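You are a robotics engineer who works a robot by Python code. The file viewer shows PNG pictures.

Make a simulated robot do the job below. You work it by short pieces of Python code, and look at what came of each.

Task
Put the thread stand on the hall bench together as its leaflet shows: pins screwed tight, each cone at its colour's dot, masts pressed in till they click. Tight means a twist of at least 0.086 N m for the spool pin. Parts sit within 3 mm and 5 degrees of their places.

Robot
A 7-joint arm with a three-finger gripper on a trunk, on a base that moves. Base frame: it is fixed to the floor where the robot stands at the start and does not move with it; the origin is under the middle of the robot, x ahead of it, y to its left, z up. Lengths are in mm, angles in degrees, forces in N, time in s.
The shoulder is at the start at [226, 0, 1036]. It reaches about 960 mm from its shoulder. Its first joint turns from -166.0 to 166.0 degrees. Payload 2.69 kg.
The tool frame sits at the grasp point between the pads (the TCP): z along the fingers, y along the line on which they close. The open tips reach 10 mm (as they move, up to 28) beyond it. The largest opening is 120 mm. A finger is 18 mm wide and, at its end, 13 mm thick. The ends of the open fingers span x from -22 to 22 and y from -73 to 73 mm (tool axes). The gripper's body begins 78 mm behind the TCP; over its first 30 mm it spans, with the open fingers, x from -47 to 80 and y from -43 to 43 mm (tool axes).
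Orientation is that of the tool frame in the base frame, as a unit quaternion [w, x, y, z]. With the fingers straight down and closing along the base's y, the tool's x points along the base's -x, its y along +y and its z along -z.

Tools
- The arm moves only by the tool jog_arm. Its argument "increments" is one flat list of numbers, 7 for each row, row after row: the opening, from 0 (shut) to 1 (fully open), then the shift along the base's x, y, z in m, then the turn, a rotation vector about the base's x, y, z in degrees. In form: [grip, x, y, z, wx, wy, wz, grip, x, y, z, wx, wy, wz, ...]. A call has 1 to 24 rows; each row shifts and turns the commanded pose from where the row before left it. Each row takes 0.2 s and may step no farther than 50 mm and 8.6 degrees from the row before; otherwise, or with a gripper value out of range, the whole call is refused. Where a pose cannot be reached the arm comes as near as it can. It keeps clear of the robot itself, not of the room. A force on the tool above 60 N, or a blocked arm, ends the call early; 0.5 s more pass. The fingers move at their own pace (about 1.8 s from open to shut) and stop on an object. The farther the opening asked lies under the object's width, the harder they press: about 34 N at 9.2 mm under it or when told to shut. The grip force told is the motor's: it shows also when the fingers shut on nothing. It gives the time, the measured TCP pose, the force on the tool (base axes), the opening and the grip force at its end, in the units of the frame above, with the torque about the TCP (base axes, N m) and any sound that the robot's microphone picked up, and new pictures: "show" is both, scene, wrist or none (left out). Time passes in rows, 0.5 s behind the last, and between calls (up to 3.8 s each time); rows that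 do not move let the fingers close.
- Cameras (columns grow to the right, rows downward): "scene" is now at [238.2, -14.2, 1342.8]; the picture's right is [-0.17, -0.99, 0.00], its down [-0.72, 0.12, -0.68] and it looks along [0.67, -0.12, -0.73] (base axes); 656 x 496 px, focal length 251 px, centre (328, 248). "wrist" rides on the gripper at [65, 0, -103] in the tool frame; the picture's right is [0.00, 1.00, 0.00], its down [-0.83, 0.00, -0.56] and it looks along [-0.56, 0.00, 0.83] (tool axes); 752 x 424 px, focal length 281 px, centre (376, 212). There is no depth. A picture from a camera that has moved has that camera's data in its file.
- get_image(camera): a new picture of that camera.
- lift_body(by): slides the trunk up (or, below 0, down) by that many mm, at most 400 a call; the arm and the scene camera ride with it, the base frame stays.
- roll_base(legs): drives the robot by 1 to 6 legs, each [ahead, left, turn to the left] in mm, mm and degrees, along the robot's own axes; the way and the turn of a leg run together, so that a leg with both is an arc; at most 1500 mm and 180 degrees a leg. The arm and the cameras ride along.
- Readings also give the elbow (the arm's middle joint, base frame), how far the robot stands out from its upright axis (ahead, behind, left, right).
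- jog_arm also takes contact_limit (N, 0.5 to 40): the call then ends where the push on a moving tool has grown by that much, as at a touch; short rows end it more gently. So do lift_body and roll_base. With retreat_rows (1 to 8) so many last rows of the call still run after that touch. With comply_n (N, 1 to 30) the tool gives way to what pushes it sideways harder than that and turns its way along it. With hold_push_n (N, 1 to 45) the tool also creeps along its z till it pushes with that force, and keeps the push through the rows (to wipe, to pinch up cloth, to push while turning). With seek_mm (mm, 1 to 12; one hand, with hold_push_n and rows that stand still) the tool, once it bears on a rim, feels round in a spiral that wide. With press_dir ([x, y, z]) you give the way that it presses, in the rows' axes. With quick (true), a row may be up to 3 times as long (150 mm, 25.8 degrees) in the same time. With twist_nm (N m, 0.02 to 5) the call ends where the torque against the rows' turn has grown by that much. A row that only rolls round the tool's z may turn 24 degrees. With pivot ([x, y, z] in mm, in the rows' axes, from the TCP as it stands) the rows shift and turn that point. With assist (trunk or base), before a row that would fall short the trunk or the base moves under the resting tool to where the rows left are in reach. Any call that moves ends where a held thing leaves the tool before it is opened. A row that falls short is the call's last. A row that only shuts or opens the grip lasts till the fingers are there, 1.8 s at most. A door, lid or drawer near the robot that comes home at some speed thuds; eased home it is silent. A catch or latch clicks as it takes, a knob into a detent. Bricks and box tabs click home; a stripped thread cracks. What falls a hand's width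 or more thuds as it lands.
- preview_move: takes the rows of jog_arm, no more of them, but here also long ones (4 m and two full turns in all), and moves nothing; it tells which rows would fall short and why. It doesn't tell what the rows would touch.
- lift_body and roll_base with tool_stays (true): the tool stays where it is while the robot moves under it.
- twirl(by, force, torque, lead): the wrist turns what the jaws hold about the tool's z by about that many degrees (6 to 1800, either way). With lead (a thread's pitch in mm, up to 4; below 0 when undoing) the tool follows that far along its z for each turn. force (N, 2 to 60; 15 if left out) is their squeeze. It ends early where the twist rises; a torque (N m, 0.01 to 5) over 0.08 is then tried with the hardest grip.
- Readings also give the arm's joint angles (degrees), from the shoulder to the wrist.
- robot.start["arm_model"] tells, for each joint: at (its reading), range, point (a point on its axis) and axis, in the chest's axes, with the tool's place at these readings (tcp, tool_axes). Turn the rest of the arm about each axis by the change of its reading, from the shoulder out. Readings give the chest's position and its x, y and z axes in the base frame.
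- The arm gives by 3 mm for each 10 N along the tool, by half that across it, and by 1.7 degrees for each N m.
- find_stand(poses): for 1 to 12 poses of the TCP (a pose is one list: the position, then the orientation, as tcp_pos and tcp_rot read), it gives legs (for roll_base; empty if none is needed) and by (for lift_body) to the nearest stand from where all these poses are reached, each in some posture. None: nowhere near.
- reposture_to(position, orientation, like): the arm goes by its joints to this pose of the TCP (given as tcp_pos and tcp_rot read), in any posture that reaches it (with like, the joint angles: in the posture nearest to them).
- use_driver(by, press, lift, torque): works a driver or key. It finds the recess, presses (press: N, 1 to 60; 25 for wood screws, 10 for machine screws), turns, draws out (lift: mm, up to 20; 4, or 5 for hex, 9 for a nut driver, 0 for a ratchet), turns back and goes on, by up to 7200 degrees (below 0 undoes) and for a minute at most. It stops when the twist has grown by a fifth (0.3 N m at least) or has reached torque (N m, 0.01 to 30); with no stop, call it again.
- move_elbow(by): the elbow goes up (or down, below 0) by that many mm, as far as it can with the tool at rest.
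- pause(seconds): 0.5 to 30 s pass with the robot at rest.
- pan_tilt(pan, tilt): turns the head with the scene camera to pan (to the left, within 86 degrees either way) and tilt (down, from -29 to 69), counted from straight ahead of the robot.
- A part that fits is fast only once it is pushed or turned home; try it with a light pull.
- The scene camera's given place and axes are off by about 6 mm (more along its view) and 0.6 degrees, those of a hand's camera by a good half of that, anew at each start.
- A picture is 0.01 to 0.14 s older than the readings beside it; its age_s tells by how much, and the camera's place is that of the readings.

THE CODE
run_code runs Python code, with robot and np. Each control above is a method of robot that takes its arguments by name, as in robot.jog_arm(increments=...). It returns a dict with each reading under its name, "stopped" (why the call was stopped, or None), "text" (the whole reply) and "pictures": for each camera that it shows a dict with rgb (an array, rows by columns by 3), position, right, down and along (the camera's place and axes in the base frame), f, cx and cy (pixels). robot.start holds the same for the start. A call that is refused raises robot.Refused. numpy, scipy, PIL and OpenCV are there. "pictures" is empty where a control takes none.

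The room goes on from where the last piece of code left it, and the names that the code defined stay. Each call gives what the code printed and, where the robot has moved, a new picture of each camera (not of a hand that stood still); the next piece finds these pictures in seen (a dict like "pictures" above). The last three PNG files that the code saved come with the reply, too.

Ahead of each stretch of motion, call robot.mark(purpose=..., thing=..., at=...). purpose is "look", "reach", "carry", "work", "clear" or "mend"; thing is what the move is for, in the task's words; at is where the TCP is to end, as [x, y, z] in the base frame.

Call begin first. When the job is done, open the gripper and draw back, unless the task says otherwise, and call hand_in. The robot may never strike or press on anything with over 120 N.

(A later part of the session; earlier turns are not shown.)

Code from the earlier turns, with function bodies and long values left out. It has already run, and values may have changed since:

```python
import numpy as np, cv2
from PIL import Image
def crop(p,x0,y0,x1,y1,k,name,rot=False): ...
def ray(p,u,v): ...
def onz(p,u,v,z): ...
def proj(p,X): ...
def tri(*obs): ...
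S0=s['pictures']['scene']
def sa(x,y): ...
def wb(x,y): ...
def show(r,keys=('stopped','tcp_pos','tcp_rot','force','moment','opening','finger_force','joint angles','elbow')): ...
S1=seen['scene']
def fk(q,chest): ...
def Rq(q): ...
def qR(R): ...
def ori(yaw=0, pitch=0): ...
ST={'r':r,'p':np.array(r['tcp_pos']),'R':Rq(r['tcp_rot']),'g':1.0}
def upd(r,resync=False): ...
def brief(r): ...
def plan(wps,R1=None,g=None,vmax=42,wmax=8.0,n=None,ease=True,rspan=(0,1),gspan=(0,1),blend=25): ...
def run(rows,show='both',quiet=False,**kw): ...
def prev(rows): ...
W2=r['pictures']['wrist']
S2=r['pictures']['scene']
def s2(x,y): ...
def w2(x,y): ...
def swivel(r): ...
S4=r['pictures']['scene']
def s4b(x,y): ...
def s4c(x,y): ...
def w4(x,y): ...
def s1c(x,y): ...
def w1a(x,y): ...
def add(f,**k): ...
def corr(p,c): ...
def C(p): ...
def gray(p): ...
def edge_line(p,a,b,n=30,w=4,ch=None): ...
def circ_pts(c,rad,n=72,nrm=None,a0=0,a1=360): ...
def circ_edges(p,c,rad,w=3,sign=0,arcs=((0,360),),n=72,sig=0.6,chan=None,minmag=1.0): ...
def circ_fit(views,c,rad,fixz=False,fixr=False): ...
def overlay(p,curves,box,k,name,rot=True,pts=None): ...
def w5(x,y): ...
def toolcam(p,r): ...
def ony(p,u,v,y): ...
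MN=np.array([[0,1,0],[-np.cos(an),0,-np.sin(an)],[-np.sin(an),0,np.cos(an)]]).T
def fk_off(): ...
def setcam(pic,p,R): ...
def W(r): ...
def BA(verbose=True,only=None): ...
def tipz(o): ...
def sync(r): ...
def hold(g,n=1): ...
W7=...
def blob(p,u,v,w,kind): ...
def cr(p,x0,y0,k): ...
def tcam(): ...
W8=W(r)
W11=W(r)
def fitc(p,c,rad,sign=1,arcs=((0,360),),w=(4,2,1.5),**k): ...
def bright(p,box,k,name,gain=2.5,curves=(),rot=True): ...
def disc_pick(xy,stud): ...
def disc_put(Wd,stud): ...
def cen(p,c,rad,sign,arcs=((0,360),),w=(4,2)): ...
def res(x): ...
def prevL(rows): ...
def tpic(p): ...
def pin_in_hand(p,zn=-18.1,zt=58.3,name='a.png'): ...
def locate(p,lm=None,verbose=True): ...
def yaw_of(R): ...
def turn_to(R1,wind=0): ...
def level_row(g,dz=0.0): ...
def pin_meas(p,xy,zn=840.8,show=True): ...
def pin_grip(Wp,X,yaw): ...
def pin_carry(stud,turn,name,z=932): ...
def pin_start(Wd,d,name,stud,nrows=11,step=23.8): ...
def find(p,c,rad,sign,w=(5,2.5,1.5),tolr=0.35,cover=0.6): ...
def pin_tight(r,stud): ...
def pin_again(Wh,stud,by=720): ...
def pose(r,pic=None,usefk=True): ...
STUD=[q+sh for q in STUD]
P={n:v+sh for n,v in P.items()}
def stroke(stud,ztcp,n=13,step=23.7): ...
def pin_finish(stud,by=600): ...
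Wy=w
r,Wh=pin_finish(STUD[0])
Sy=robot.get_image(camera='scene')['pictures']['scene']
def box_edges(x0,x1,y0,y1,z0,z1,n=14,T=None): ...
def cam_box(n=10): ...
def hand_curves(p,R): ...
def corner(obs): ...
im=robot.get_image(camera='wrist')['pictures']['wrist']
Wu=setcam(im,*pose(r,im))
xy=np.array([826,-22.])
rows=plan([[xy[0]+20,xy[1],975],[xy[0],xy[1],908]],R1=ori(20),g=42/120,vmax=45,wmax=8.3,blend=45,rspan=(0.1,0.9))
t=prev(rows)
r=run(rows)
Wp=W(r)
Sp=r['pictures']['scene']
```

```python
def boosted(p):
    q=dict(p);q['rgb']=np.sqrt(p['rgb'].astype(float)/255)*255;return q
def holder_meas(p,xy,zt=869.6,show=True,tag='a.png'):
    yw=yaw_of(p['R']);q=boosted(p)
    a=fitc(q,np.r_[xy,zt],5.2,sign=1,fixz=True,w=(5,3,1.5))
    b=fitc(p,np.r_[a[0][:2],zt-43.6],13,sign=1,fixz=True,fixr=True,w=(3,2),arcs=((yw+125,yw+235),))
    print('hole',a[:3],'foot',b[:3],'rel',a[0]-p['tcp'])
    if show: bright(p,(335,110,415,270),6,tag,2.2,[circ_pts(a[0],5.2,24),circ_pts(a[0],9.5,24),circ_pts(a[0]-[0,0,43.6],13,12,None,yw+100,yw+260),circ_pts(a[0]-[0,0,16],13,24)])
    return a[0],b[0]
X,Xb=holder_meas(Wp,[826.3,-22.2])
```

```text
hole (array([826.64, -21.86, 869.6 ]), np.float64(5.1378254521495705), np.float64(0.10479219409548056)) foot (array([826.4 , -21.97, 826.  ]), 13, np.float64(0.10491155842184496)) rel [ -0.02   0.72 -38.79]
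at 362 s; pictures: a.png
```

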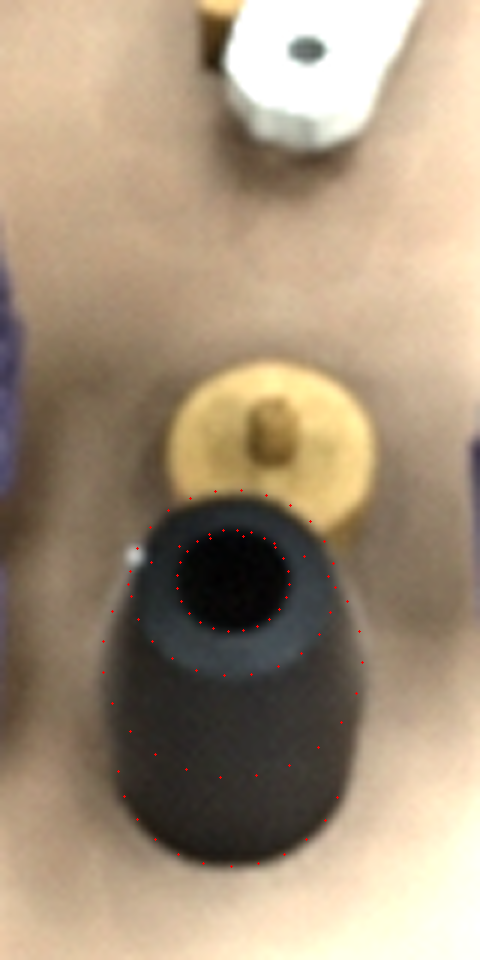

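```python
def holder_grip(Wp,X,yaw):
    ST['p']=Wp['tcp'].copy();ST['R']=Wp['R'];ty=ori(yaw).as_matrix()[:,1]
    tgt=X-0.35*ty+[0,0,-3.6]
    r=run(plan([tgt],R1=ori(yaw),n=4),show='wrist',quiet=True);Wq=W(r)
    X2,_=holder_meas(Wq,X[:2],show=False);assert not r['stopped'] and np.abs(X2-Wq['tcp'])[:2].max()<2.2
    ST['p']=Wq['tcp'].copy()
    r=run([[20/120,0,0,0,0,0,0]],show='wrist');assert 22<r['opening']<28
    return W(r),X2-Wq['tcp']
def holder_carry(stud,yaw,name,via=()):
    p=ST['p'].copy()
    robot.mark(purpose="carry",thing=name,at=[stud[0],stud[1],902])
    rows=plan([[p[0],p[1],930],*via,[stud[0],stud[1],1000],[stud[0],stud[1],985]],R1=ori(yaw),vmax=38,blend=35,rspan=(0.15,0.9))
    tt=prevL(rows);print(len(rows),tt);assert tt=='every row is in reach'
    r=run(rows);Wd=W(r);locate(Wd);print(Wd['tcp']);return Wd
Wg,rel=holder_grip(Wp,X,20)
Wd=holder_carry(STUD[3],20,"first cone holder",via=[[950,120,1000]])
Xh,Xb=holder_meas(Wd,Wd['tcp'][:2],zt=Wd['tcp'][2]+rel[2]);print(STUD[3])
```

```text
hole (array([826.45, -21.79, 869.6 ]), np.float64(5.268396378634293), np.float64(0.19275920372069594)) foot (array([826.06, -21.65, 826.  ]), 13, np.float64(0.17497973928604588)) rel [0.13 0.66 3.08]
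t 364.0 stop None p [826.2, -21.9, 865.6] cmd [826.32 -22.46 866.52] yaw 20.1 z [0.002, 0.0, -1.0] 
  F [-0.6, 0.3, 0.1] M [0.03, 0.01, -0.03] open 27.2 gf 22.3 
  q [-67.5, 94.4, 80.1, 133.7, 80.0, 94.0, 92.8] elb [654.2, 293.8, 1069.5] chest [385.9, -22.8, 1036.9]
  >> mean force: [0.02, -0.07, -0.12]
  >> joints allow a turn about the tool's z of: [80.0, -240.0]
14 every row is in reach
t 367.2 stop None p [1064.5, 250.8, 985.2] cmd [1064.56  249.3   985.  ] yaw 20.1 z [-0.002, 0.002, -1.0] 
  F [-0.5, -0.4, -0.3] M [0.02, 0.02, 0.02] open 27.2 gf 22.1 
  q [-54.4, 104.9, 83.7, 56.2, 80.8, 103.6, 156.1] elb [715.3, 238.0, 1132.4] chest [384.6, -24.5, 1035.6]
  >> joints allow a turn about the tool's z of: [10.0, -330.0]
landmarks [('dotG', [0.9, -0.3], 9.1), ('dotR', [1.0, -0.4], 8.87), ('sock1o', [1.0, 0.1], 12.04)] corr [-1.02  0.02 -0.14  0.01  0.01  0.11] res 0.6
[1063.62  250.67  984.97]
hole (array([1063.81,  251.  ,  988.05]), np.float64(5.21728667898822), np.float64(0.1023663895622467)) foot (array([1063.33,  250.96,  944.45]), 13, np.float64(0.09913210215158073)) rel [0.19 0.33 3.08]
[1064.56  249.3   843.7 ]
at 367 s; pictures: scene, wrist, a.png
```

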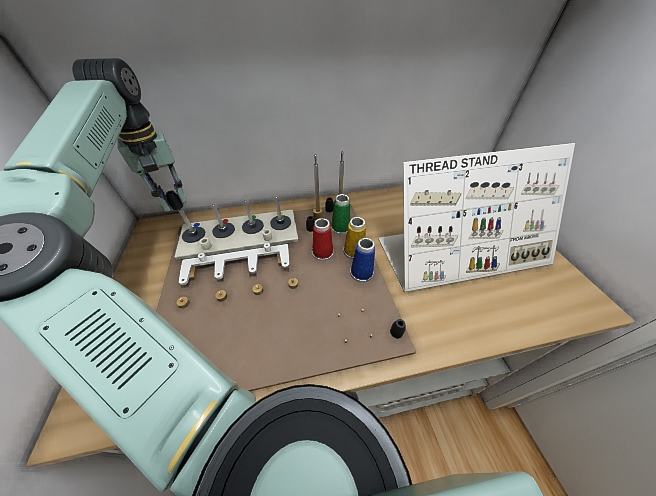

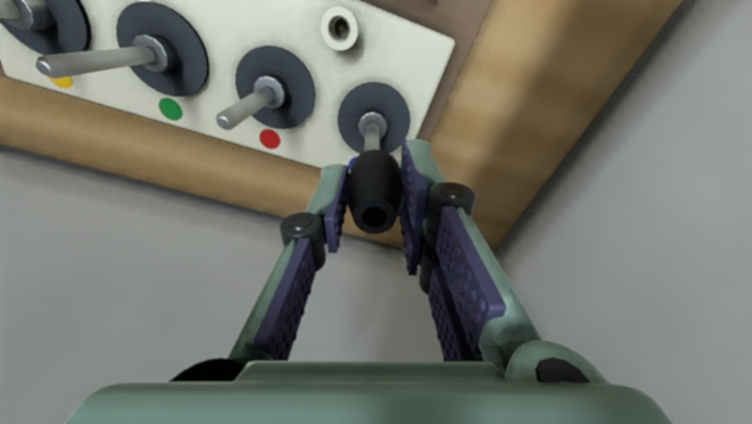

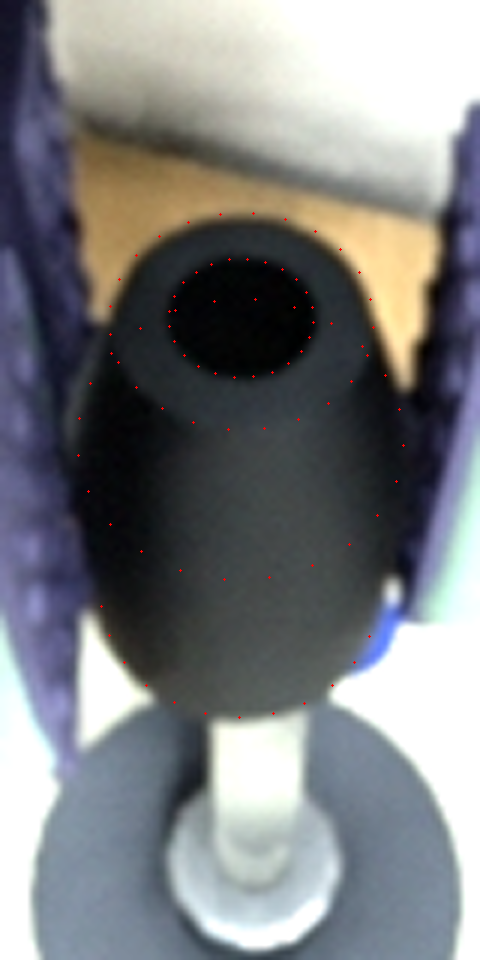

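```python
def nut_xy(p,stud):
    yw=yaw_of(p['R'])
    a=fitc(p,np.r_[stud[:2],862.1],11.3,sign=-1,fixz=True,w=(3,2),arcs=((yw+60,yw+300),));return a[:3]
print(nut_xy(Wd,STUD[3]))
def slide(Wd,d,zend,lim=4,n=6):
    ST['p']=Wd['tcp'].copy();g=ST['g'];dz=(Wd['tcp'][2]-2-zend)/n/1000
    rows=[[g,d[0]/1000,d[1]/1000,-0.002,0,0,0]]+[[g,0,0,-dz,0,0,0]]*n
    r=run(rows,contact_limit=lim);w=W(r);locate(w);print(w['tcp']);return w
We=slide(Wd,STUD[3][:2]-Xh[:2],900)
```

```text
(array([1064.25,  248.79,  862.1 ]), np.float64(11.383085421272305), np.float64(0.10253183915303274))
t 371.0 stop None p [1064.9, 248.5, 900.2] cmd [1064.37  248.97  900.  ] yaw 20.1 z [-0.002, 0.002, -1.0] 
  F [-0.7, 0.3, 1.0] M [0.02, 0.03, 0.0] open 27.2 gf 21.3 
  q [-57.1, 98.5, 86.7, 63.3, 83.8, 96.9, 153.0] elb [708.1, 256.9, 1092.2] chest [384.6, -24.6, 1035.6]
  >> joints allow a turn about the tool's z of: [10.0, -330.0]
landmarks [('dotG', [0.4, -0.4], 9.2), ('dotR', [0.5, -0.5], 9.0)] corr [-0.47  0.49  0.02 -0.01  0.    0.02] res 0.3
[1064.73  248.8   901.02]
at 371 s; pictures: scene, wrist
```

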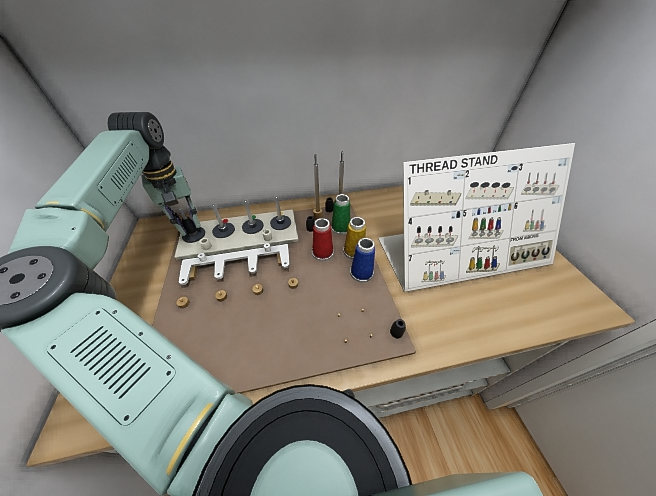

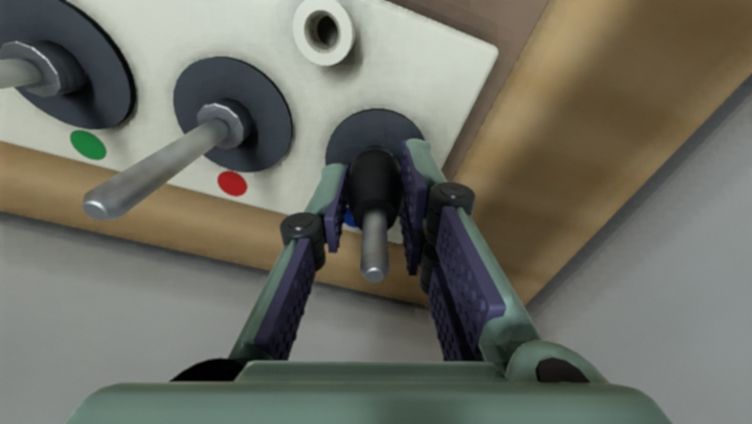

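```python
g=ST['g']
r=run([[g,0,0,-0.0015,0,0,0]]*3,contact_limit=4);w=W(r);locate(w);print(w['tcp'])
bright(w,(325,100,425,290),5,'a.png',2.2)
```

```text
t 372.1 stop stopped in row 3: the force on the tool changed by as much as was asked; the commanded pose now lies on the row's line, as far along as the tool got p [1064.8, 248.5, 900.2] cmd [1064.8  248.5  900.2] yaw 20.1 z [-0.002, 0.002, -1.0] 
  F [-1.2, 0.2, 0.5] M [0.02, 0.02, 0.0] open 27.2 gf 21.4 
  q [-57.1, 98.5, 86.7, 63.3, 83.8, 97.0, 153.0] elb [708.1, 256.9, 1092.2] chest [384.6, -24.6, 1035.5]
  >> joints allow a turn about the tool's z of: [10.0, -330.0]
  >> stopped in row 3: the force on the tool changed by as much as was asked; the commanded pose now lies on the row's line, as far along as the tool got
landmarks [('dotG', [0.1, -0.4], 9.2), ('dotR', [0.3, -0.5], 9.01)] corr [-0.29  0.46  0.07 -0.01 -0.    0.01] res 0.3
[1064.67  248.8   901.01]
at 372 s; pictures: scene, wrist, a.png
```

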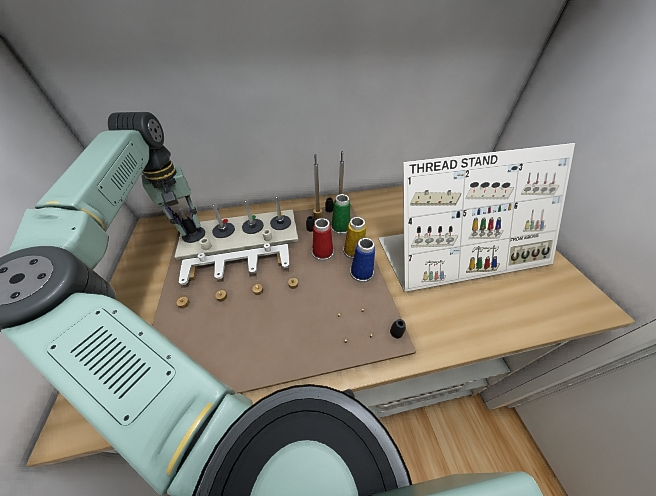

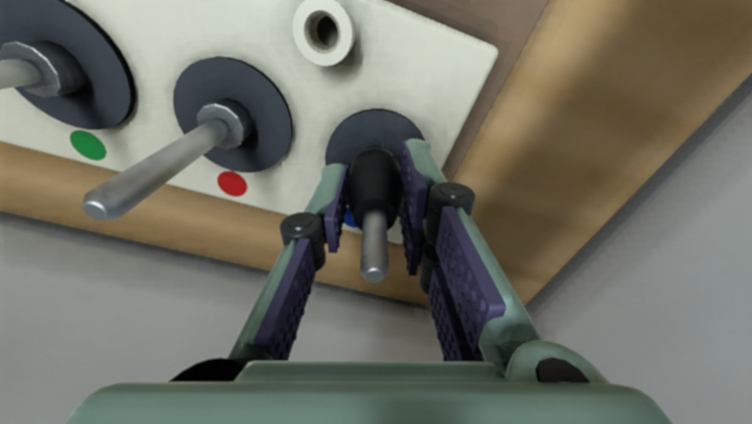

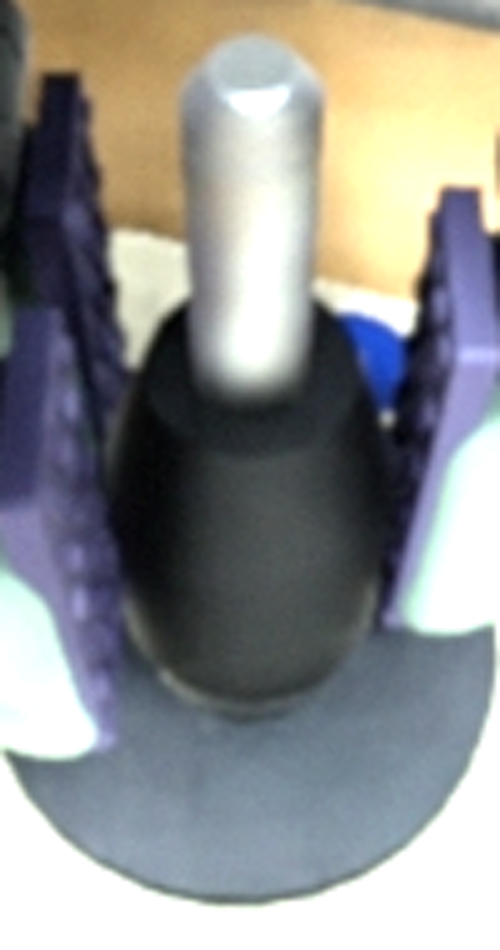

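```python
def leave(w,name,g,z=990):
    ST['p'],ST['R']=w['tcp'].copy(),w['R']
    robot.mark(purpose="clear",thing=name,at=[w['tcp'][0],w['tcp'][1],z])
    return run(hold(g/120,1),quiet=True,show=None)
leave(w,"first cone holder",38)
xy=np.array([698.2,-223.1]);p=ST['p'].copy()
robot.mark(purpose="reach",thing="second cone holder",at=[xy[0],xy[1],866])
rows=plan([[p[0],p[1],1005],[xy[0]+10,xy[1]+12,975],[xy[0],xy[1],908]],R1=ori(20),g=42/120,vmax=45,wmax=8.3,blend=32,rspan=(0.1,0.9))
t=prev(rows);print(len(rows),t);assert t=='every row is in reach',t
r=run(rows);Wp=W(r);Sp=r['pictures']['scene'];print(Wp['tcp'])
X,Xb=holder_meas(Wp,xy,show=False);assert np.abs(X[:2]-xy).max()<3
Wg,rel=holder_grip(Wp,X,20)
Wd=holder_carry(STUD[2],20,"second cone holder",via=[[850,-20,1000]])
Xh,Xb=holder_meas(Wd,Wd['tcp'][:2],zt=Wd['tcp'][2]+rel[2]);print(STUD[2],nut_xy(Wd,STUD[2]))
```

```text
19 every row is in reach
t 377.0 stop None p [697.9, -224.1, 907.7] cmd [ 698.2 -223.1  908. ] yaw 19.8 z [0.006, 0.001, -1.0] 
  F [0.8, -0.2, -0.3] M [-0.02, 0.0, 0.05] open 41.5 gf 0.1 
  q [-31.0, 105.9, 73.9, 140.0, 67.8, 87.9, 49.3] elb [793.8, 125.2, 1145.8] chest [384.6, -24.6, 1035.4]
  >> joints allow a turn about the tool's z of: [130.0, -230.0]
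[ 698.98 -223.73  907.45]
hole (array([ 697.85, -222.83,  869.6 ]), np.float64(4.9793209227046), np.float64(0.09996502079962452)) foot (array([ 697.59, -222.92,  826.  ]), 13, np.float64(0.19512705665760377)) rel [ -1.14   0.9  -37.85]
hole (array([ 697.82, -223.44,  869.6 ]), np.float64(5.208905614313223), np.float64(0.1995985233055822)) foot (array([ 697.52, -223.56,  826.  ]), 13, np.float64(0.15216212161819098)) rel [-0.37  0.91  3.78]
t 379.4 stop None p [697.3, -224.3, 865.3] cmd [ 698.19 -224.35  865.82] yaw 19.7 z [-0.004, 0.001, -1.0] 
  F [-0.3, 0.0, 0.2] M [-0.02, -0.01, -0.01] open 27.2 gf 20.1 
  q [-30.2, 103.7, 81.1, 141.9, 74.3, 84.6, 48.2] elb [803.3, 123.4, 1125.6] chest [384.7, -24.6, 1035.4]
  >> mean force: [0.03, 0.05, 0.25]
  >> joints allow a turn about the tool's z of: [130.0, -220.0]
19 every row is in reach
t 383.7 stop None p [1067.4, 170.7, 985.2] cmd [1067.69  167.4   985.  ] yaw 19.7 z [-0.005, 0.003, -1.0] 
  F [-0.1, 0.3, -0.8] M [0.04, 0.0, 0.01] open 27.2 gf 20.1 
  q [-52.8, 105.2, 82.6, 66.4, 78.7, 102.9, 144.4] elb [719.6, 233.6, 1135.7] chest [385.5, -23.2, 1035.7]
  >> joints allow a turn about the tool's z of: [20.0, -320.0]
landmarks [('dotY', [0.2, -0.3], 9.19), ('dotG', [0.3, -0.5], 8.99), ('sock1o', [0.6, -0.5], 12.05)] corr [-0.52  0.47  0.25 -0.01 -0.    0.05] res 0.3
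[1066.35  169.85  985.07]
hole (array([1066.32,  170.26,  988.85]), np.float64(5.237641500443603), np.float64(0.11637313665293869)) foot (array([1066.07,  170.27,  945.25]), 13, np.float64(0.09893136164863243)) rel [-0.03  0.41  3.78]
[1067.69  167.4   843.7 ] (array([1067.36,  166.99,  862.1 ]), np.float64(11.317781341183506), np.float64(0.10910238256331489))
at 384 s; pictures: scene, wrist, a.png
```

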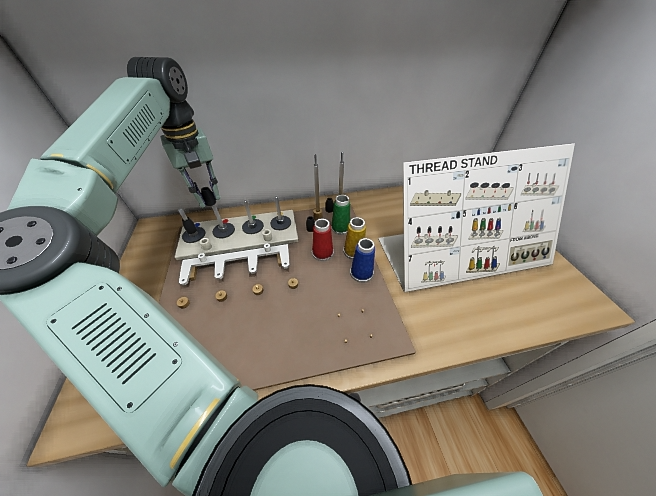

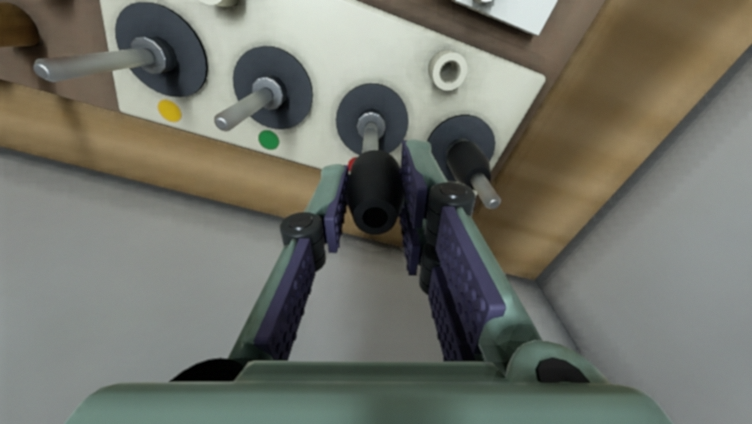

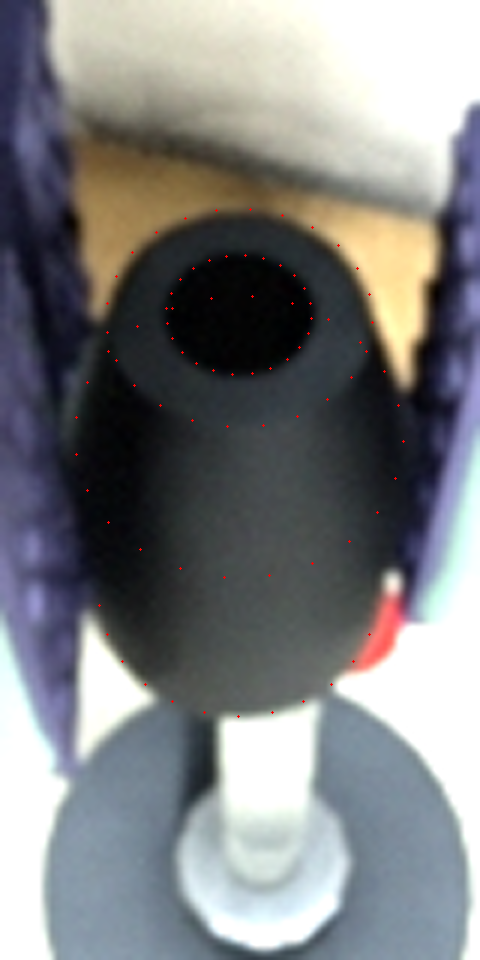

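```python
We=slide(Wd,np.array([1067.5,167.15])-Xh[:2],897)
bright(We,(325,100,425,290),3,'a.png',2.2)
```

```text
t 388.1 stop stopped in row 7: the force on the tool changed by as much as was asked; the commanded pose now lies on the row's line, as far along as the tool got p [1069.0, 165.8, 901.0] cmd [1069.   165.8  901. ] yaw 19.7 z [-0.002, 0.002, -1.0] 
  F [0.5, 1.2, 0.6] M [-0.03, 0.02, 0.02] open 27.2 gf 19.8 
  q [-54.6, 98.9, 86.5, 72.5, 82.5, 96.2, 141.7] elb [721.9, 246.7, 1092.0] chest [385.4, -23.2, 1035.6]
  >> joints allow a turn about the tool's z of: [30.0, -320.0]
  >> stopped in row 7: the force on the tool changed by as much as was asked; the commanded pose now lies on the row's line, as far along as the tool got
landmarks [('dotY', [0.3, -0.9], 9.33), ('dotG', [0.5, -1.1], 9.13), ('sock1', [0.5, -0.8], 7.22), ('sock1o', [0.7, -1.0], 11.99)] corr [-0.54  0.96 -0.01 -0.01 -0.    0.07] res 0.8
[1067.83  166.3   900.36]
at 388 s; pictures: scene, wrist, a.png
```

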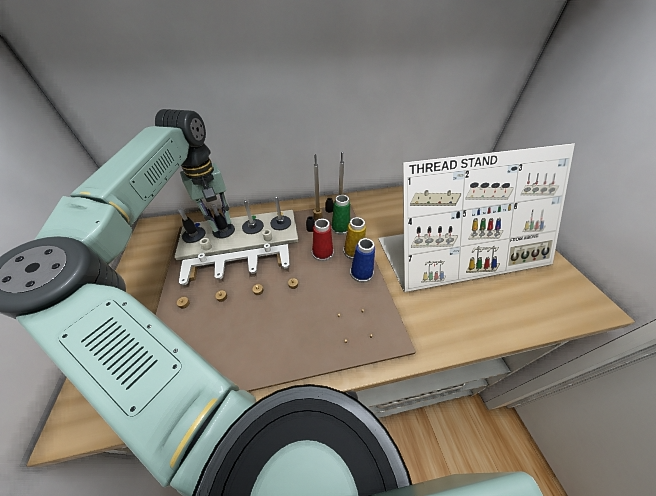

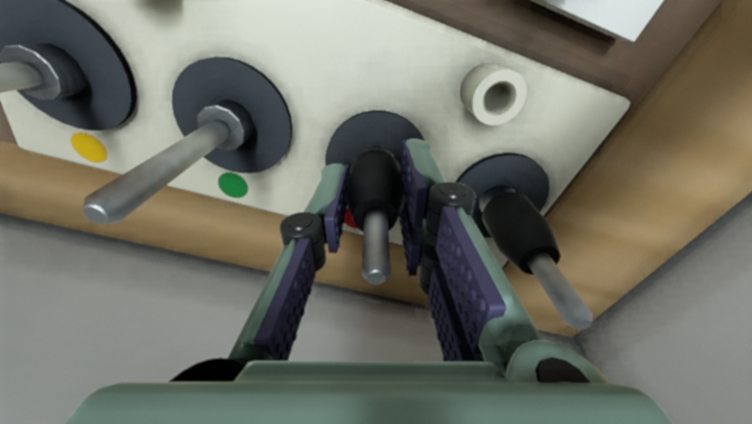

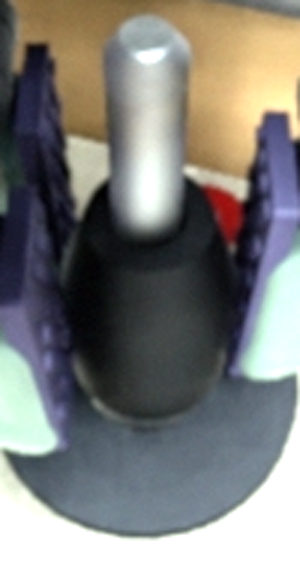

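```python
leave(We,"second cone holder",38)
xy=np.array([1051.0,-83.6]);p=ST['p'].copy()
robot.mark(purpose="reach",thing="third cone holder",at=[xy[0],xy[1],866])
rows=plan([[p[0],p[1],1000],[xy[0]-2,xy[1]+2,995],[xy[0]-1,xy[1]+1,908]],R1=ori(5),g=40/120,vmax=38,wmax=8.3,blend=28,rspan=(0.1,0.5))
t=prev(rows);print(len(rows),t);assert t=='every row is in reach',t
r=run(rows);Wp=W(r);Sp=r['pictures']['scene'];locate(Wp);print(Wp['tcp'])
X,Xb=holder_meas(Wp,xy,show=False)
crop(Sp,260,110,370,250,8,'a.png')
```

```text
13 every row is in reach
t 391.6 stop None p [1049.7, -84.5, 908.6] cmd [1050.   -82.6  908. ] yaw 4.8 z [-0.0, 0.002, -1.0] 
  F [-1.0, -0.3, -0.5] M [0.0, -0.01, 0.01] open 39.4 gf 0.2 
  q [-37.2, 100.9, 86.0, 84.9, 79.5, 94.8, 126.6] elb [787.9, 159.9, 1109.0] chest [385.5, -23.2, 1035.7]
  >> joints allow a turn about the tool's z of: [40.0, -300.0]
landmarks [('dotG', [0.2, -0.8], 8.98), ('sock2', [-0.1, -0.6], 7.21), ('sock2o', [-0.0, -0.7], 12.0)] corr [ 0.3   0.77 -0.08  0.    0.    0.11] res 0.6
[1050.4   -83.08  908.37]
hole (array([1051.54,  -82.92,  869.6 ]), np.float64(5.051892164795672), np.float64(0.10592459395299084)) foot (array([1051.37,  -83.05,  826.  ]), 13, np.float64(0.1509606756502154)) rel [  1.14   0.15 -38.77]
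at 392 s; pictures: scene, wrist, a.png
```

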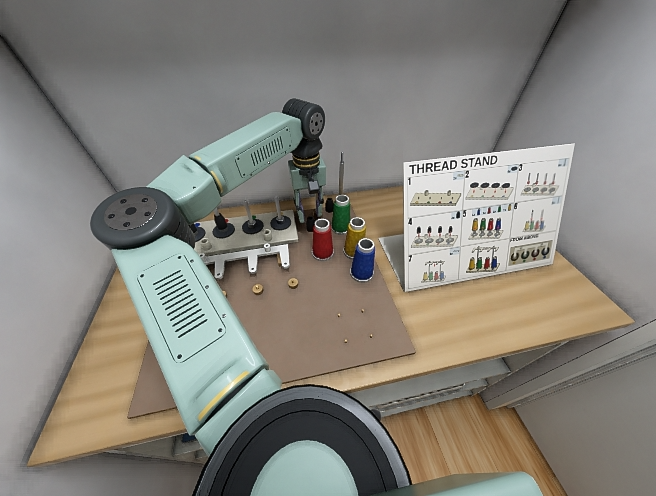

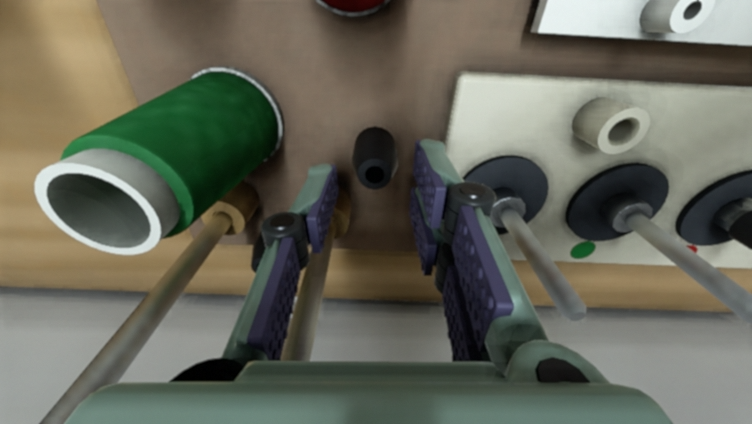

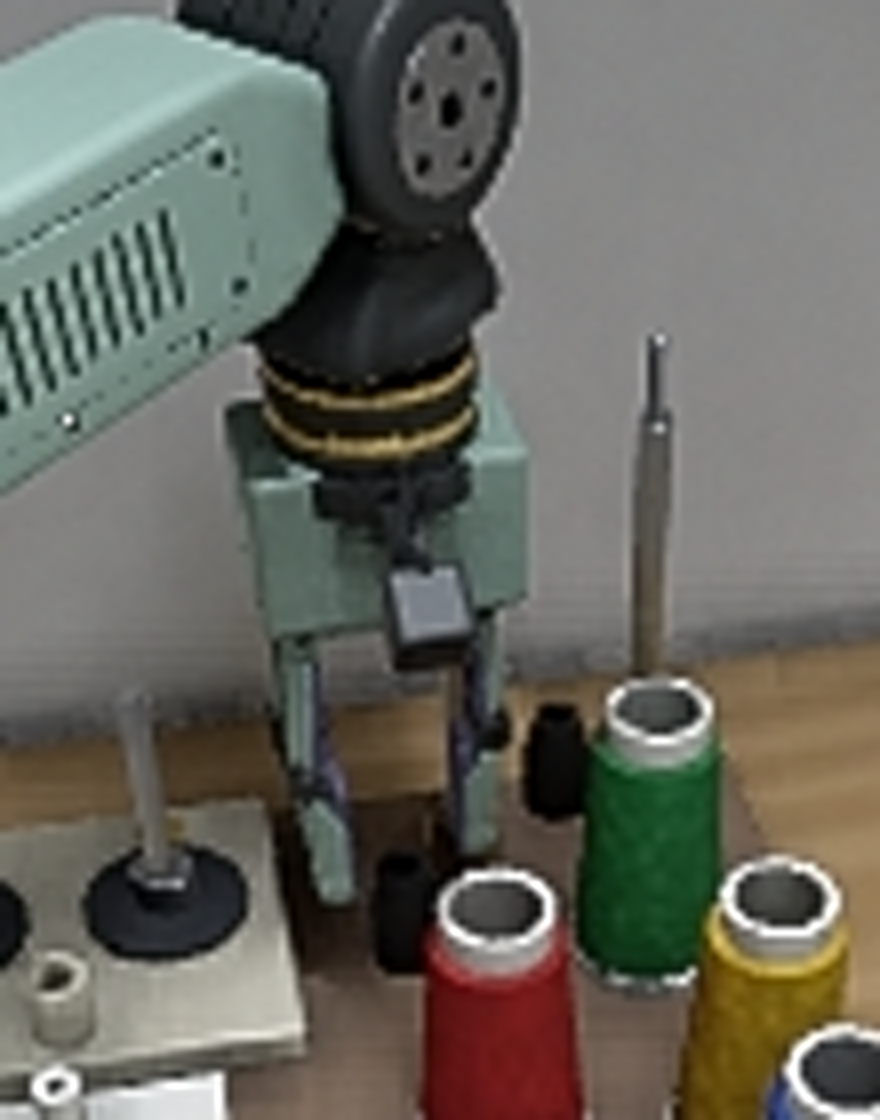

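```python
W3h=Wp
ST['p']=Wp['tcp'].copy();ST['R']=Wp['R'];ty=ori(5).as_matrix()[:,1]
tgt=X-0.35*ty+[0,0,-3.0]
r=run(plan([tgt],R1=ori(5),n=4),show='wrist',contact_limit=3);Wq=W(r);locate(Wq)
X2,_=holder_meas(Wq,X[:2],show=False);assert not r['stopped'] and np.abs(X2-Wq['tcp'])[:2].max()<2.2
rel=X2-Wq['tcp'];ST['p']=Wq['tcp'].copy()
r=run([[20/120,0,0,0,0,0,0]],show=None);assert 22<r['opening']<28
p=ST['p'].copy();stud=STUD[1]
robot.mark(purpose="carry",thing="third cone holder",at=[stud[0],stud[1],902])
rows=plan([[p[0]-2,p[1]+2,1002],[stud[0],stud[1]-1.5,1002],[stud[0],stud[1]-1.5,985]],R1=ori(12),vmax=36,blend=22,rspan=(0.5,0.9))
tt=prevL(rows);print(len(rows),tt);assert tt=='every row is in reach'
r=run(rows);Wd=W(r);locate(Wd);print(Wd['tcp'])
Xh,Xb=holder_meas(Wd,Wd['tcp'][:2],zt=Wd['tcp'][2]+rel[2],show=False);nx=nut_xy(Wd,STUD[1]);print(STUD[1],nx)
```

```text
t 393.8 stop None p [1052.8, -84.9, 866.6] cmd [1051.57  -83.27  866.6 ] yaw 4.8 z [0.002, 0.0, -1.0] 
  F [0.0, 0.1, -0.7] M [0.0, 0.01, 0.03] open 39.4 gf 0.1 
  q [-37.3, 97.9, 88.8, 86.1, 82.3, 91.7, 126.3] elb [789.2, 163.8, 1087.2] chest [385.5, -23.2, 1035.7]
  >> joints allow a turn about the tool's z of: [40.0, -310.0]
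landmarks [('dotG', [-0.4, -2.0], 9.07), ('sock2o', [-0.2, -1.7], 11.95)] corr [ 0.26  1.35  0.27  0.02 -0.01  0.09] res 0.3
hole (array([1051.13,  -82.71,  869.6 ]), np.float64(5.117041693256269), np.float64(0.11797905850812396)) foot (array([1051.07,  -82.72,  826.  ]), 13, np.float64(0.20746118902922323)) rel [-1.17  0.12  3.15]
t 394.9 stop None p [1052.8, -85.0, 866.3] cmd [1052.3   -82.84  866.45] yaw 4.8 z [0.002, 0.0, -1.0] 
  F [0.9, -0.4, -0.9] M [-0.01, 0.0, 0.02] open 26.9 gf 20.2 
  q [-37.3, 97.9, 88.8, 86.1, 82.3, 91.6, 126.3] elb [789.2, 163.8, 1087.2] chest [385.5, -23.2, 1035.7]
  >> mean force: [-0.31, -0.05, -0.17]
  >> joints allow a turn about the tool's z of: [40.0, -310.0]
11 every row is in reach
t 397.5 stop None p [1069.6, 83.2, 983.9] cmd [1070.82   84.    985.  ] yaw 11.7 z [0.002, 0.0, -1.0] 
  F [0.3, -0.5, 0.3] M [0.02, 0.01, 0.01] open 26.9 gf 20.0 
  q [-47.8, 105.2, 81.7, 72.0, 77.8, 102.4, 141.6] elb [743.2, 210.1, 1137.9] chest [385.5, -23.2, 1035.7]
  >> joints allow a turn about the tool's z of: [30.0, -320.0]
landmarks [('dotY', [-0.2, -0.0], 9.03), ('dotR', [0.4, -0.4], 9.1), ('dotB', [-0.1, -0.4], 8.83), ('sock2o', [-0.1, 0.4], 12.04), ('sock1o', [-0.0, -0.3], 12.02)] corr [ 0.05 -0.07  0.34  0.02  0.02  0.07] res 1.1
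[1070.57   83.29  984.27]
hole (array([1069.84,   83.35,  987.42]), np.float64(5.155779004151329), np.float64(0.10634185225119129)) foot (array([1069.6 ,   83.04,  943.82]), 13, np.float64(0.10086474798938071)) rel [-0.73  0.06  3.15]
[1070.82   85.5   843.7 ] (array([1070.36,   85.04,  862.1 ]), np.float64(11.219982898148476), np.float64(0.10764989337478093))
at 397 s; pictures: scene, wrist
```

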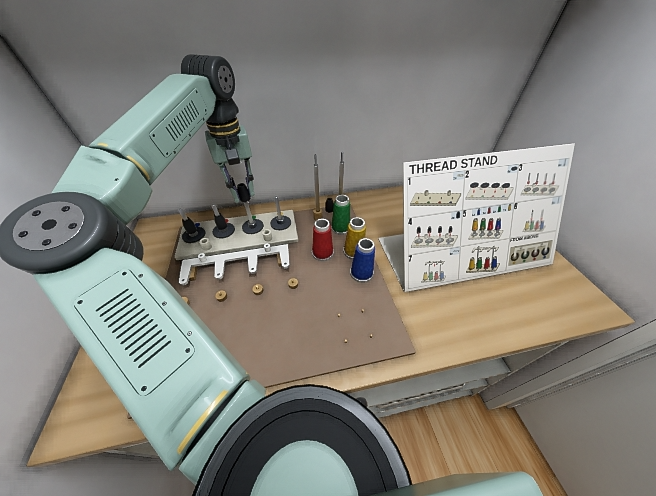

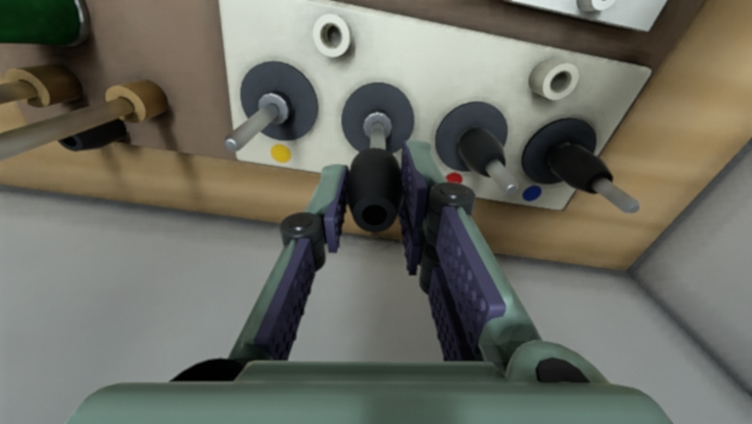

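```python
Wback=Wd
We=slide(Wd,np.array([1070.55,85.25])-Xh[:2],897)
Sg=ST['r']['pictures']['scene']
# mast tops and shoulders, the wall line
M1=np.array([1097.5,-113.0]);M2=np.array([1100.0,-183.4])
def z_on(p,u,v,xy):
    o,d=ray(C(p),u,v);t=((xy-o[:2])@d[:2])/(d[:2]@d[:2]);return o+t*d
for nm,p,uv,xy in (('m1top',S4,s4b(153,97)[1:],M1),('m2top',S4,s4b(421,68)[1:],M2),('m1sh',S4,s4b(160,205)[1:],M1),('m2sh',S4,s4b(419,180)[1:],M2),
   ('m1top',Sy,(215+689/7,40+486/7),M1),('m2top',Sy,(215+903/7,40+468/7),M2),('m1sh',Sy,(215+695/7,40+578/7),M1),('m2sh',Sy,(215+899/7,40+563/7),M2)): print(nm,z_on(p,*uv,xy))
overlay(W3h,[np.linspace([x,-330,823.5],[x-13,100,823.5],60) for x in(1220,1230)]+[circ_pts(np.r_[M2,z],6,16) for z in(856,900,950,980)]+[circ_pts([1128.5,-155.3,869.6],9.5,24)],(0,170,380,424),4,'a.png',rot=False)
overlay(Wback,[circ_pts(np.r_[m,z],6,16) for z in(856,900,950,980) for m in(M1,M2)]+[circ_pts([1128.5,-155.3,869.6],9.5,24),circ_pts([1128.5,-155.3,827],13.7,24)],(0,50,200,220),7,'b.png',rot=False)
```

```text
t 398.9 stop stopped in row 3: the force on the tool changed by as much as was asked; the commanded pose now lies on the row's line, as far along as the tool got p [1071.1, 85.1, 972.0] cmd [1071.1   85.1  972. ] yaw 11.7 z [0.002, 0.0, -1.0] 
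  F [0.0, -0.4, 0.9] M [-0.02, 0.01, -0.01] open 26.9 gf 20.0 
  q [-48.2, 104.4, 82.2, 72.7, 78.3, 101.5, 141.6] elb [741.0, 214.1, 1129.3] chest [385.5, -23.1, 1035.6]
  >> joints allow a turn about the tool's z of: [30.0, -320.0]
  >> stopped in row 3: the force on the tool changed by as much as was asked; the commanded pose now lies on the row's line, as far along as the tool got
landmarks [('dotY', [0.1, -0.1], 9.13), ('dotB', [0.2, -1.2], 8.8), ('sock2o', [0.3, 0.1], 12.02), ('sock1o', [0.4, -1.0], 11.99)] corr [-0.43  0.18  0.93  0.04  0.02  0.05] res 0.9
[1070.99   85.42  973.49]
m1top [1097.67 -111.59 1038.1 ]
m2top [1100.42 -181.59 1038.29]
m1sh [1097.59 -112.25 1008.25]
m2sh [1100.27 -182.27 1007.16]
m1top [1097.67 -111.53 1037.12]
m2top [1100.42 -181.62 1037.41]
m1sh [1097.59 -112.25 1009.12]
m2sh [1100.42 -181.6  1008.19]
at 399 s; pictures: scene, wrist, a.png, b.png
```

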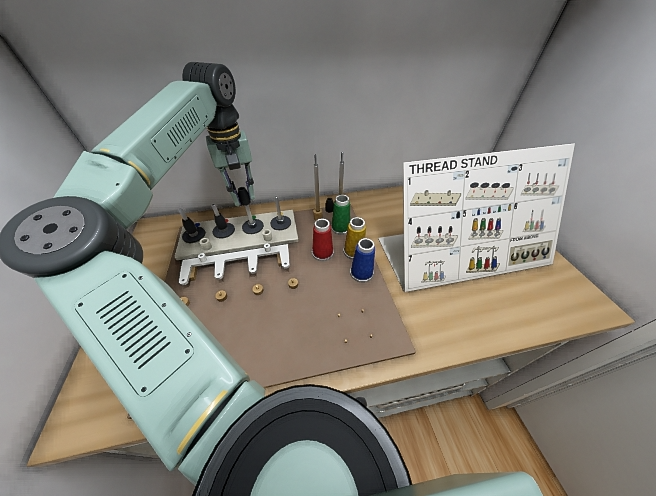

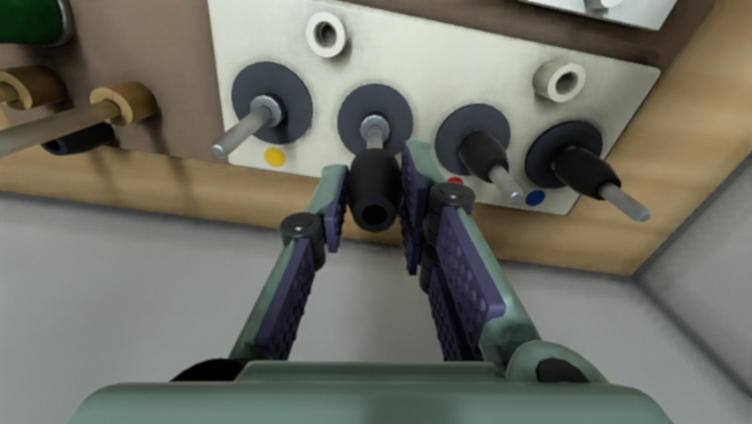

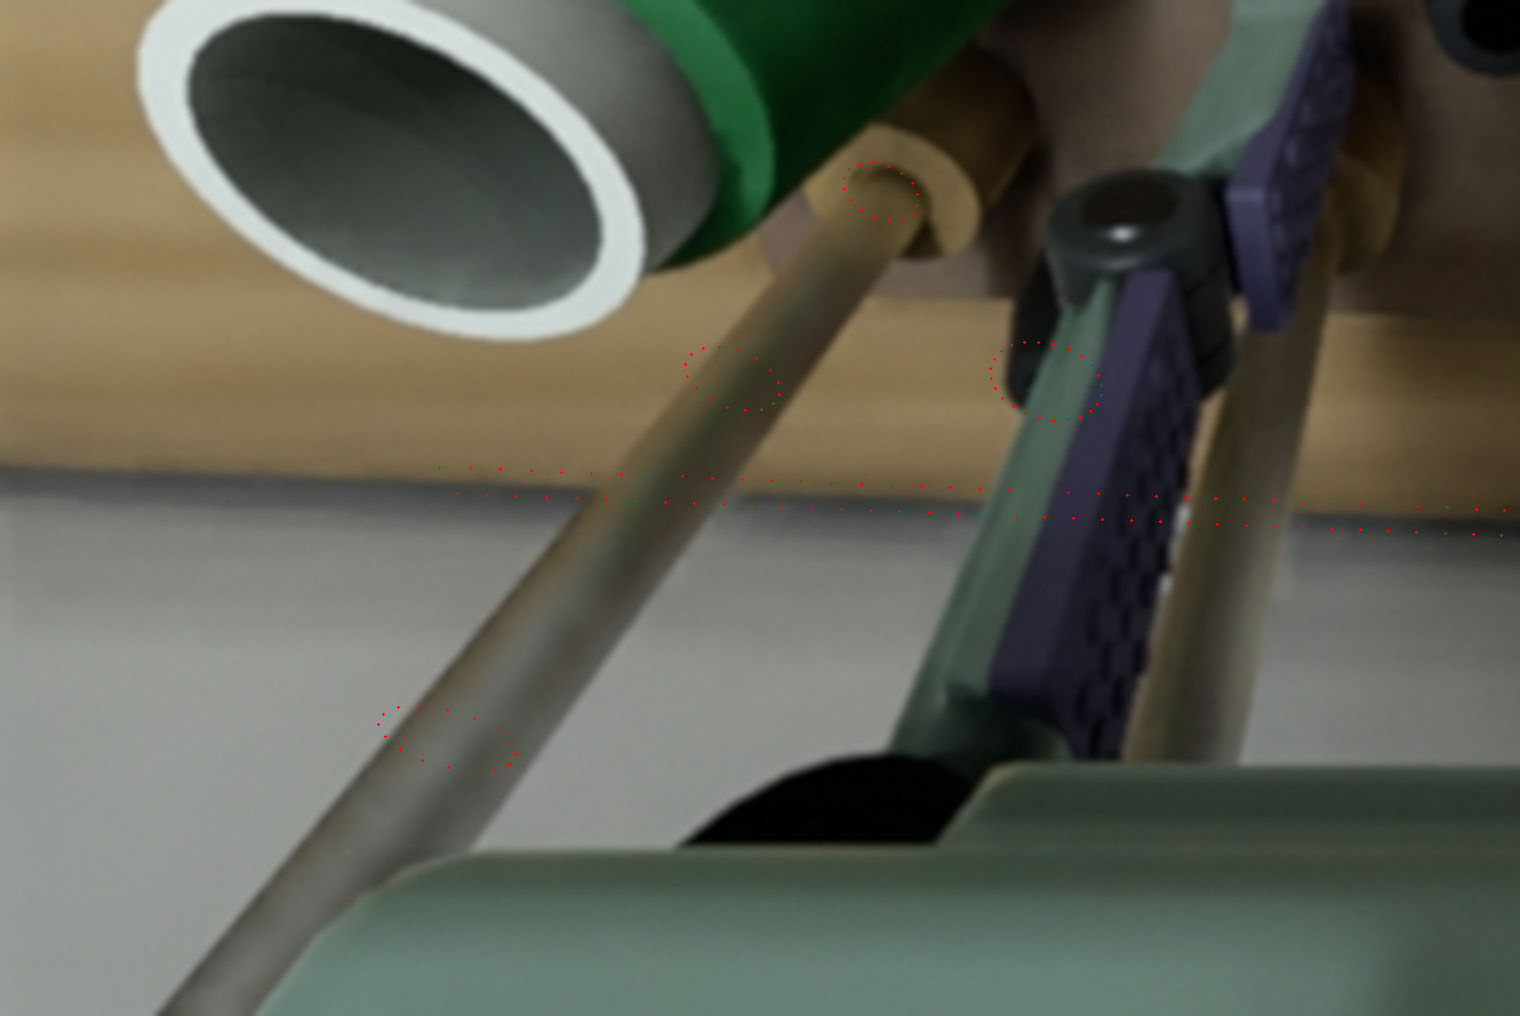

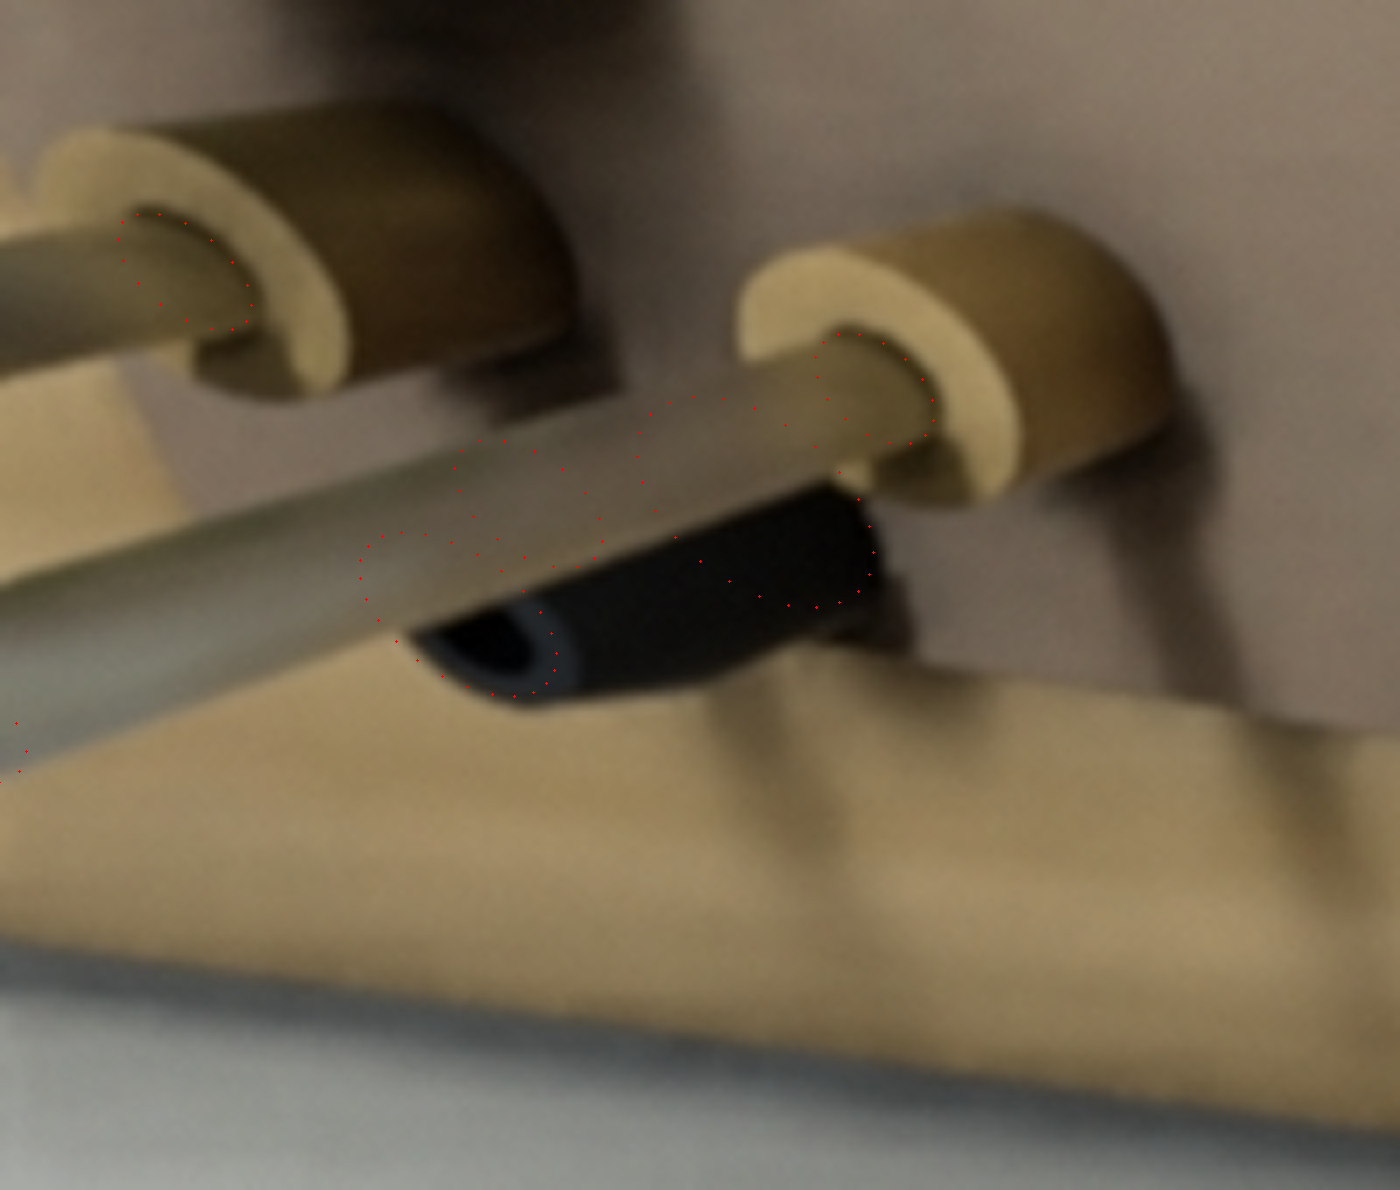

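```python
Xh,Xb=holder_meas(We,We['tcp'][:2],zt=We['tcp'][2]+rel[2],show=False);nx=nut_xy(We,STUD[1]);print(STUD[1],nx)
bright(We,(345,100,405,240),8,'a.png',1.6,[circ_pts(np.r_[nx[0][:2],z],5,16) for z in(862,890,915)]+[circ_pts(Xh,5.2,24),circ_pts(Xh-[0,0,42.5],13.6,36)])
```

```text
hole (array([1070.24,   85.43,  976.64]), np.float64(5.194986457115836), np.float64(0.10753160441749228)) foot (array([1070.13,   84.99,  933.04]), 13, np.float64(0.1903638135445125)) rel [-0.75  0.01  3.15]
[1070.82   85.5   843.7 ] (array([1070.46,   85.08,  862.1 ]), np.float64(11.244745850288087), np.float64(0.11130510018636865))
at 399 s; pictures: a.png
```

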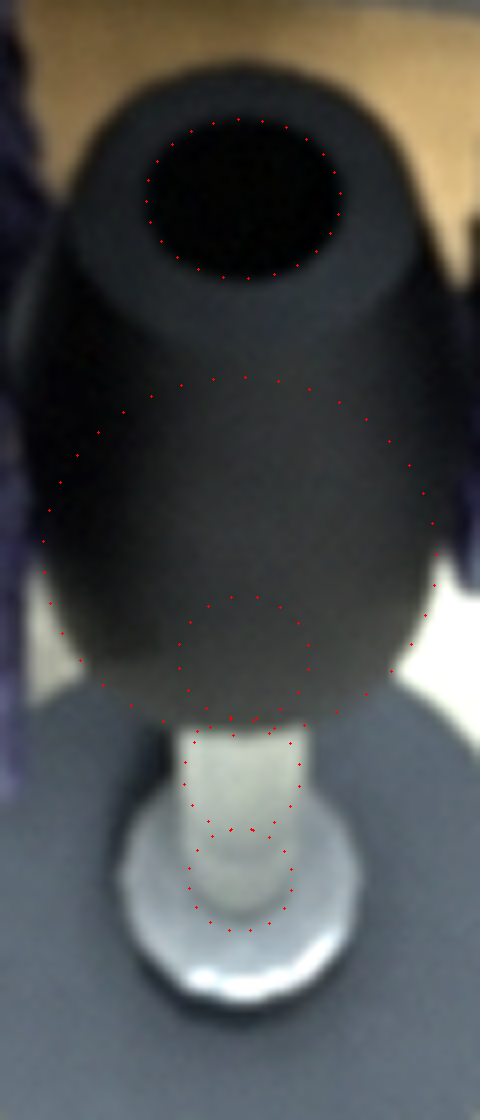

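```python
ST['p']=We['tcp'].copy();g=ST['g']
rows=[[g,0.0003,-0.0002,0,0,0,0]]+[[g,0,0,-(We['tcp'][2]-897)/6000,0,0,0]]*6
r=run(rows,contact_limit=6);We=W(r);locate(We);print(We['tcp'])
```

```text
t 403.0 stop stopped in row 7: the force on the tool changed by as much as was asked; the commanded pose now lies on the row's line, as far along as the tool got p [1071.6, 85.8, 901.3] cmd [1071.6   85.8  901.3] yaw 11.7 z [0.002, 0.0, -1.0] 
  F [0.4, 0.3, -0.6] M [0.02, -0.06, 0.01] open 26.9 gf 20.0 
  q [-49.8, 99.0, 85.9, 77.5, 82.1, 95.9, 139.8] elb [738.5, 226.2, 1097.4] chest [385.5, -23.2, 1035.6]
  >> joints allow a turn about the tool's z of: [30.0, -320.0]
  >> stopped in row 7: the force on the tool changed by as much as was asked; the commanded pose now lies on the row's line, as far along as the tool got
landmarks [('dotY', [0.5, 0.0], 9.24), ('dotB', [0.3, -0.2], 8.86), ('sock1', [0.3, -0.1], 7.27), ('sock2o', [0.4, 0.3], 11.99), ('sock1o', [0.4, -0.2], 11.99)] corr [-0.39 -0.16  0.16  0.04  0.03  0.  ] res 0.6
[1071.44   85.38  901.11]
at 403 s; pictures: scene, wrist
```

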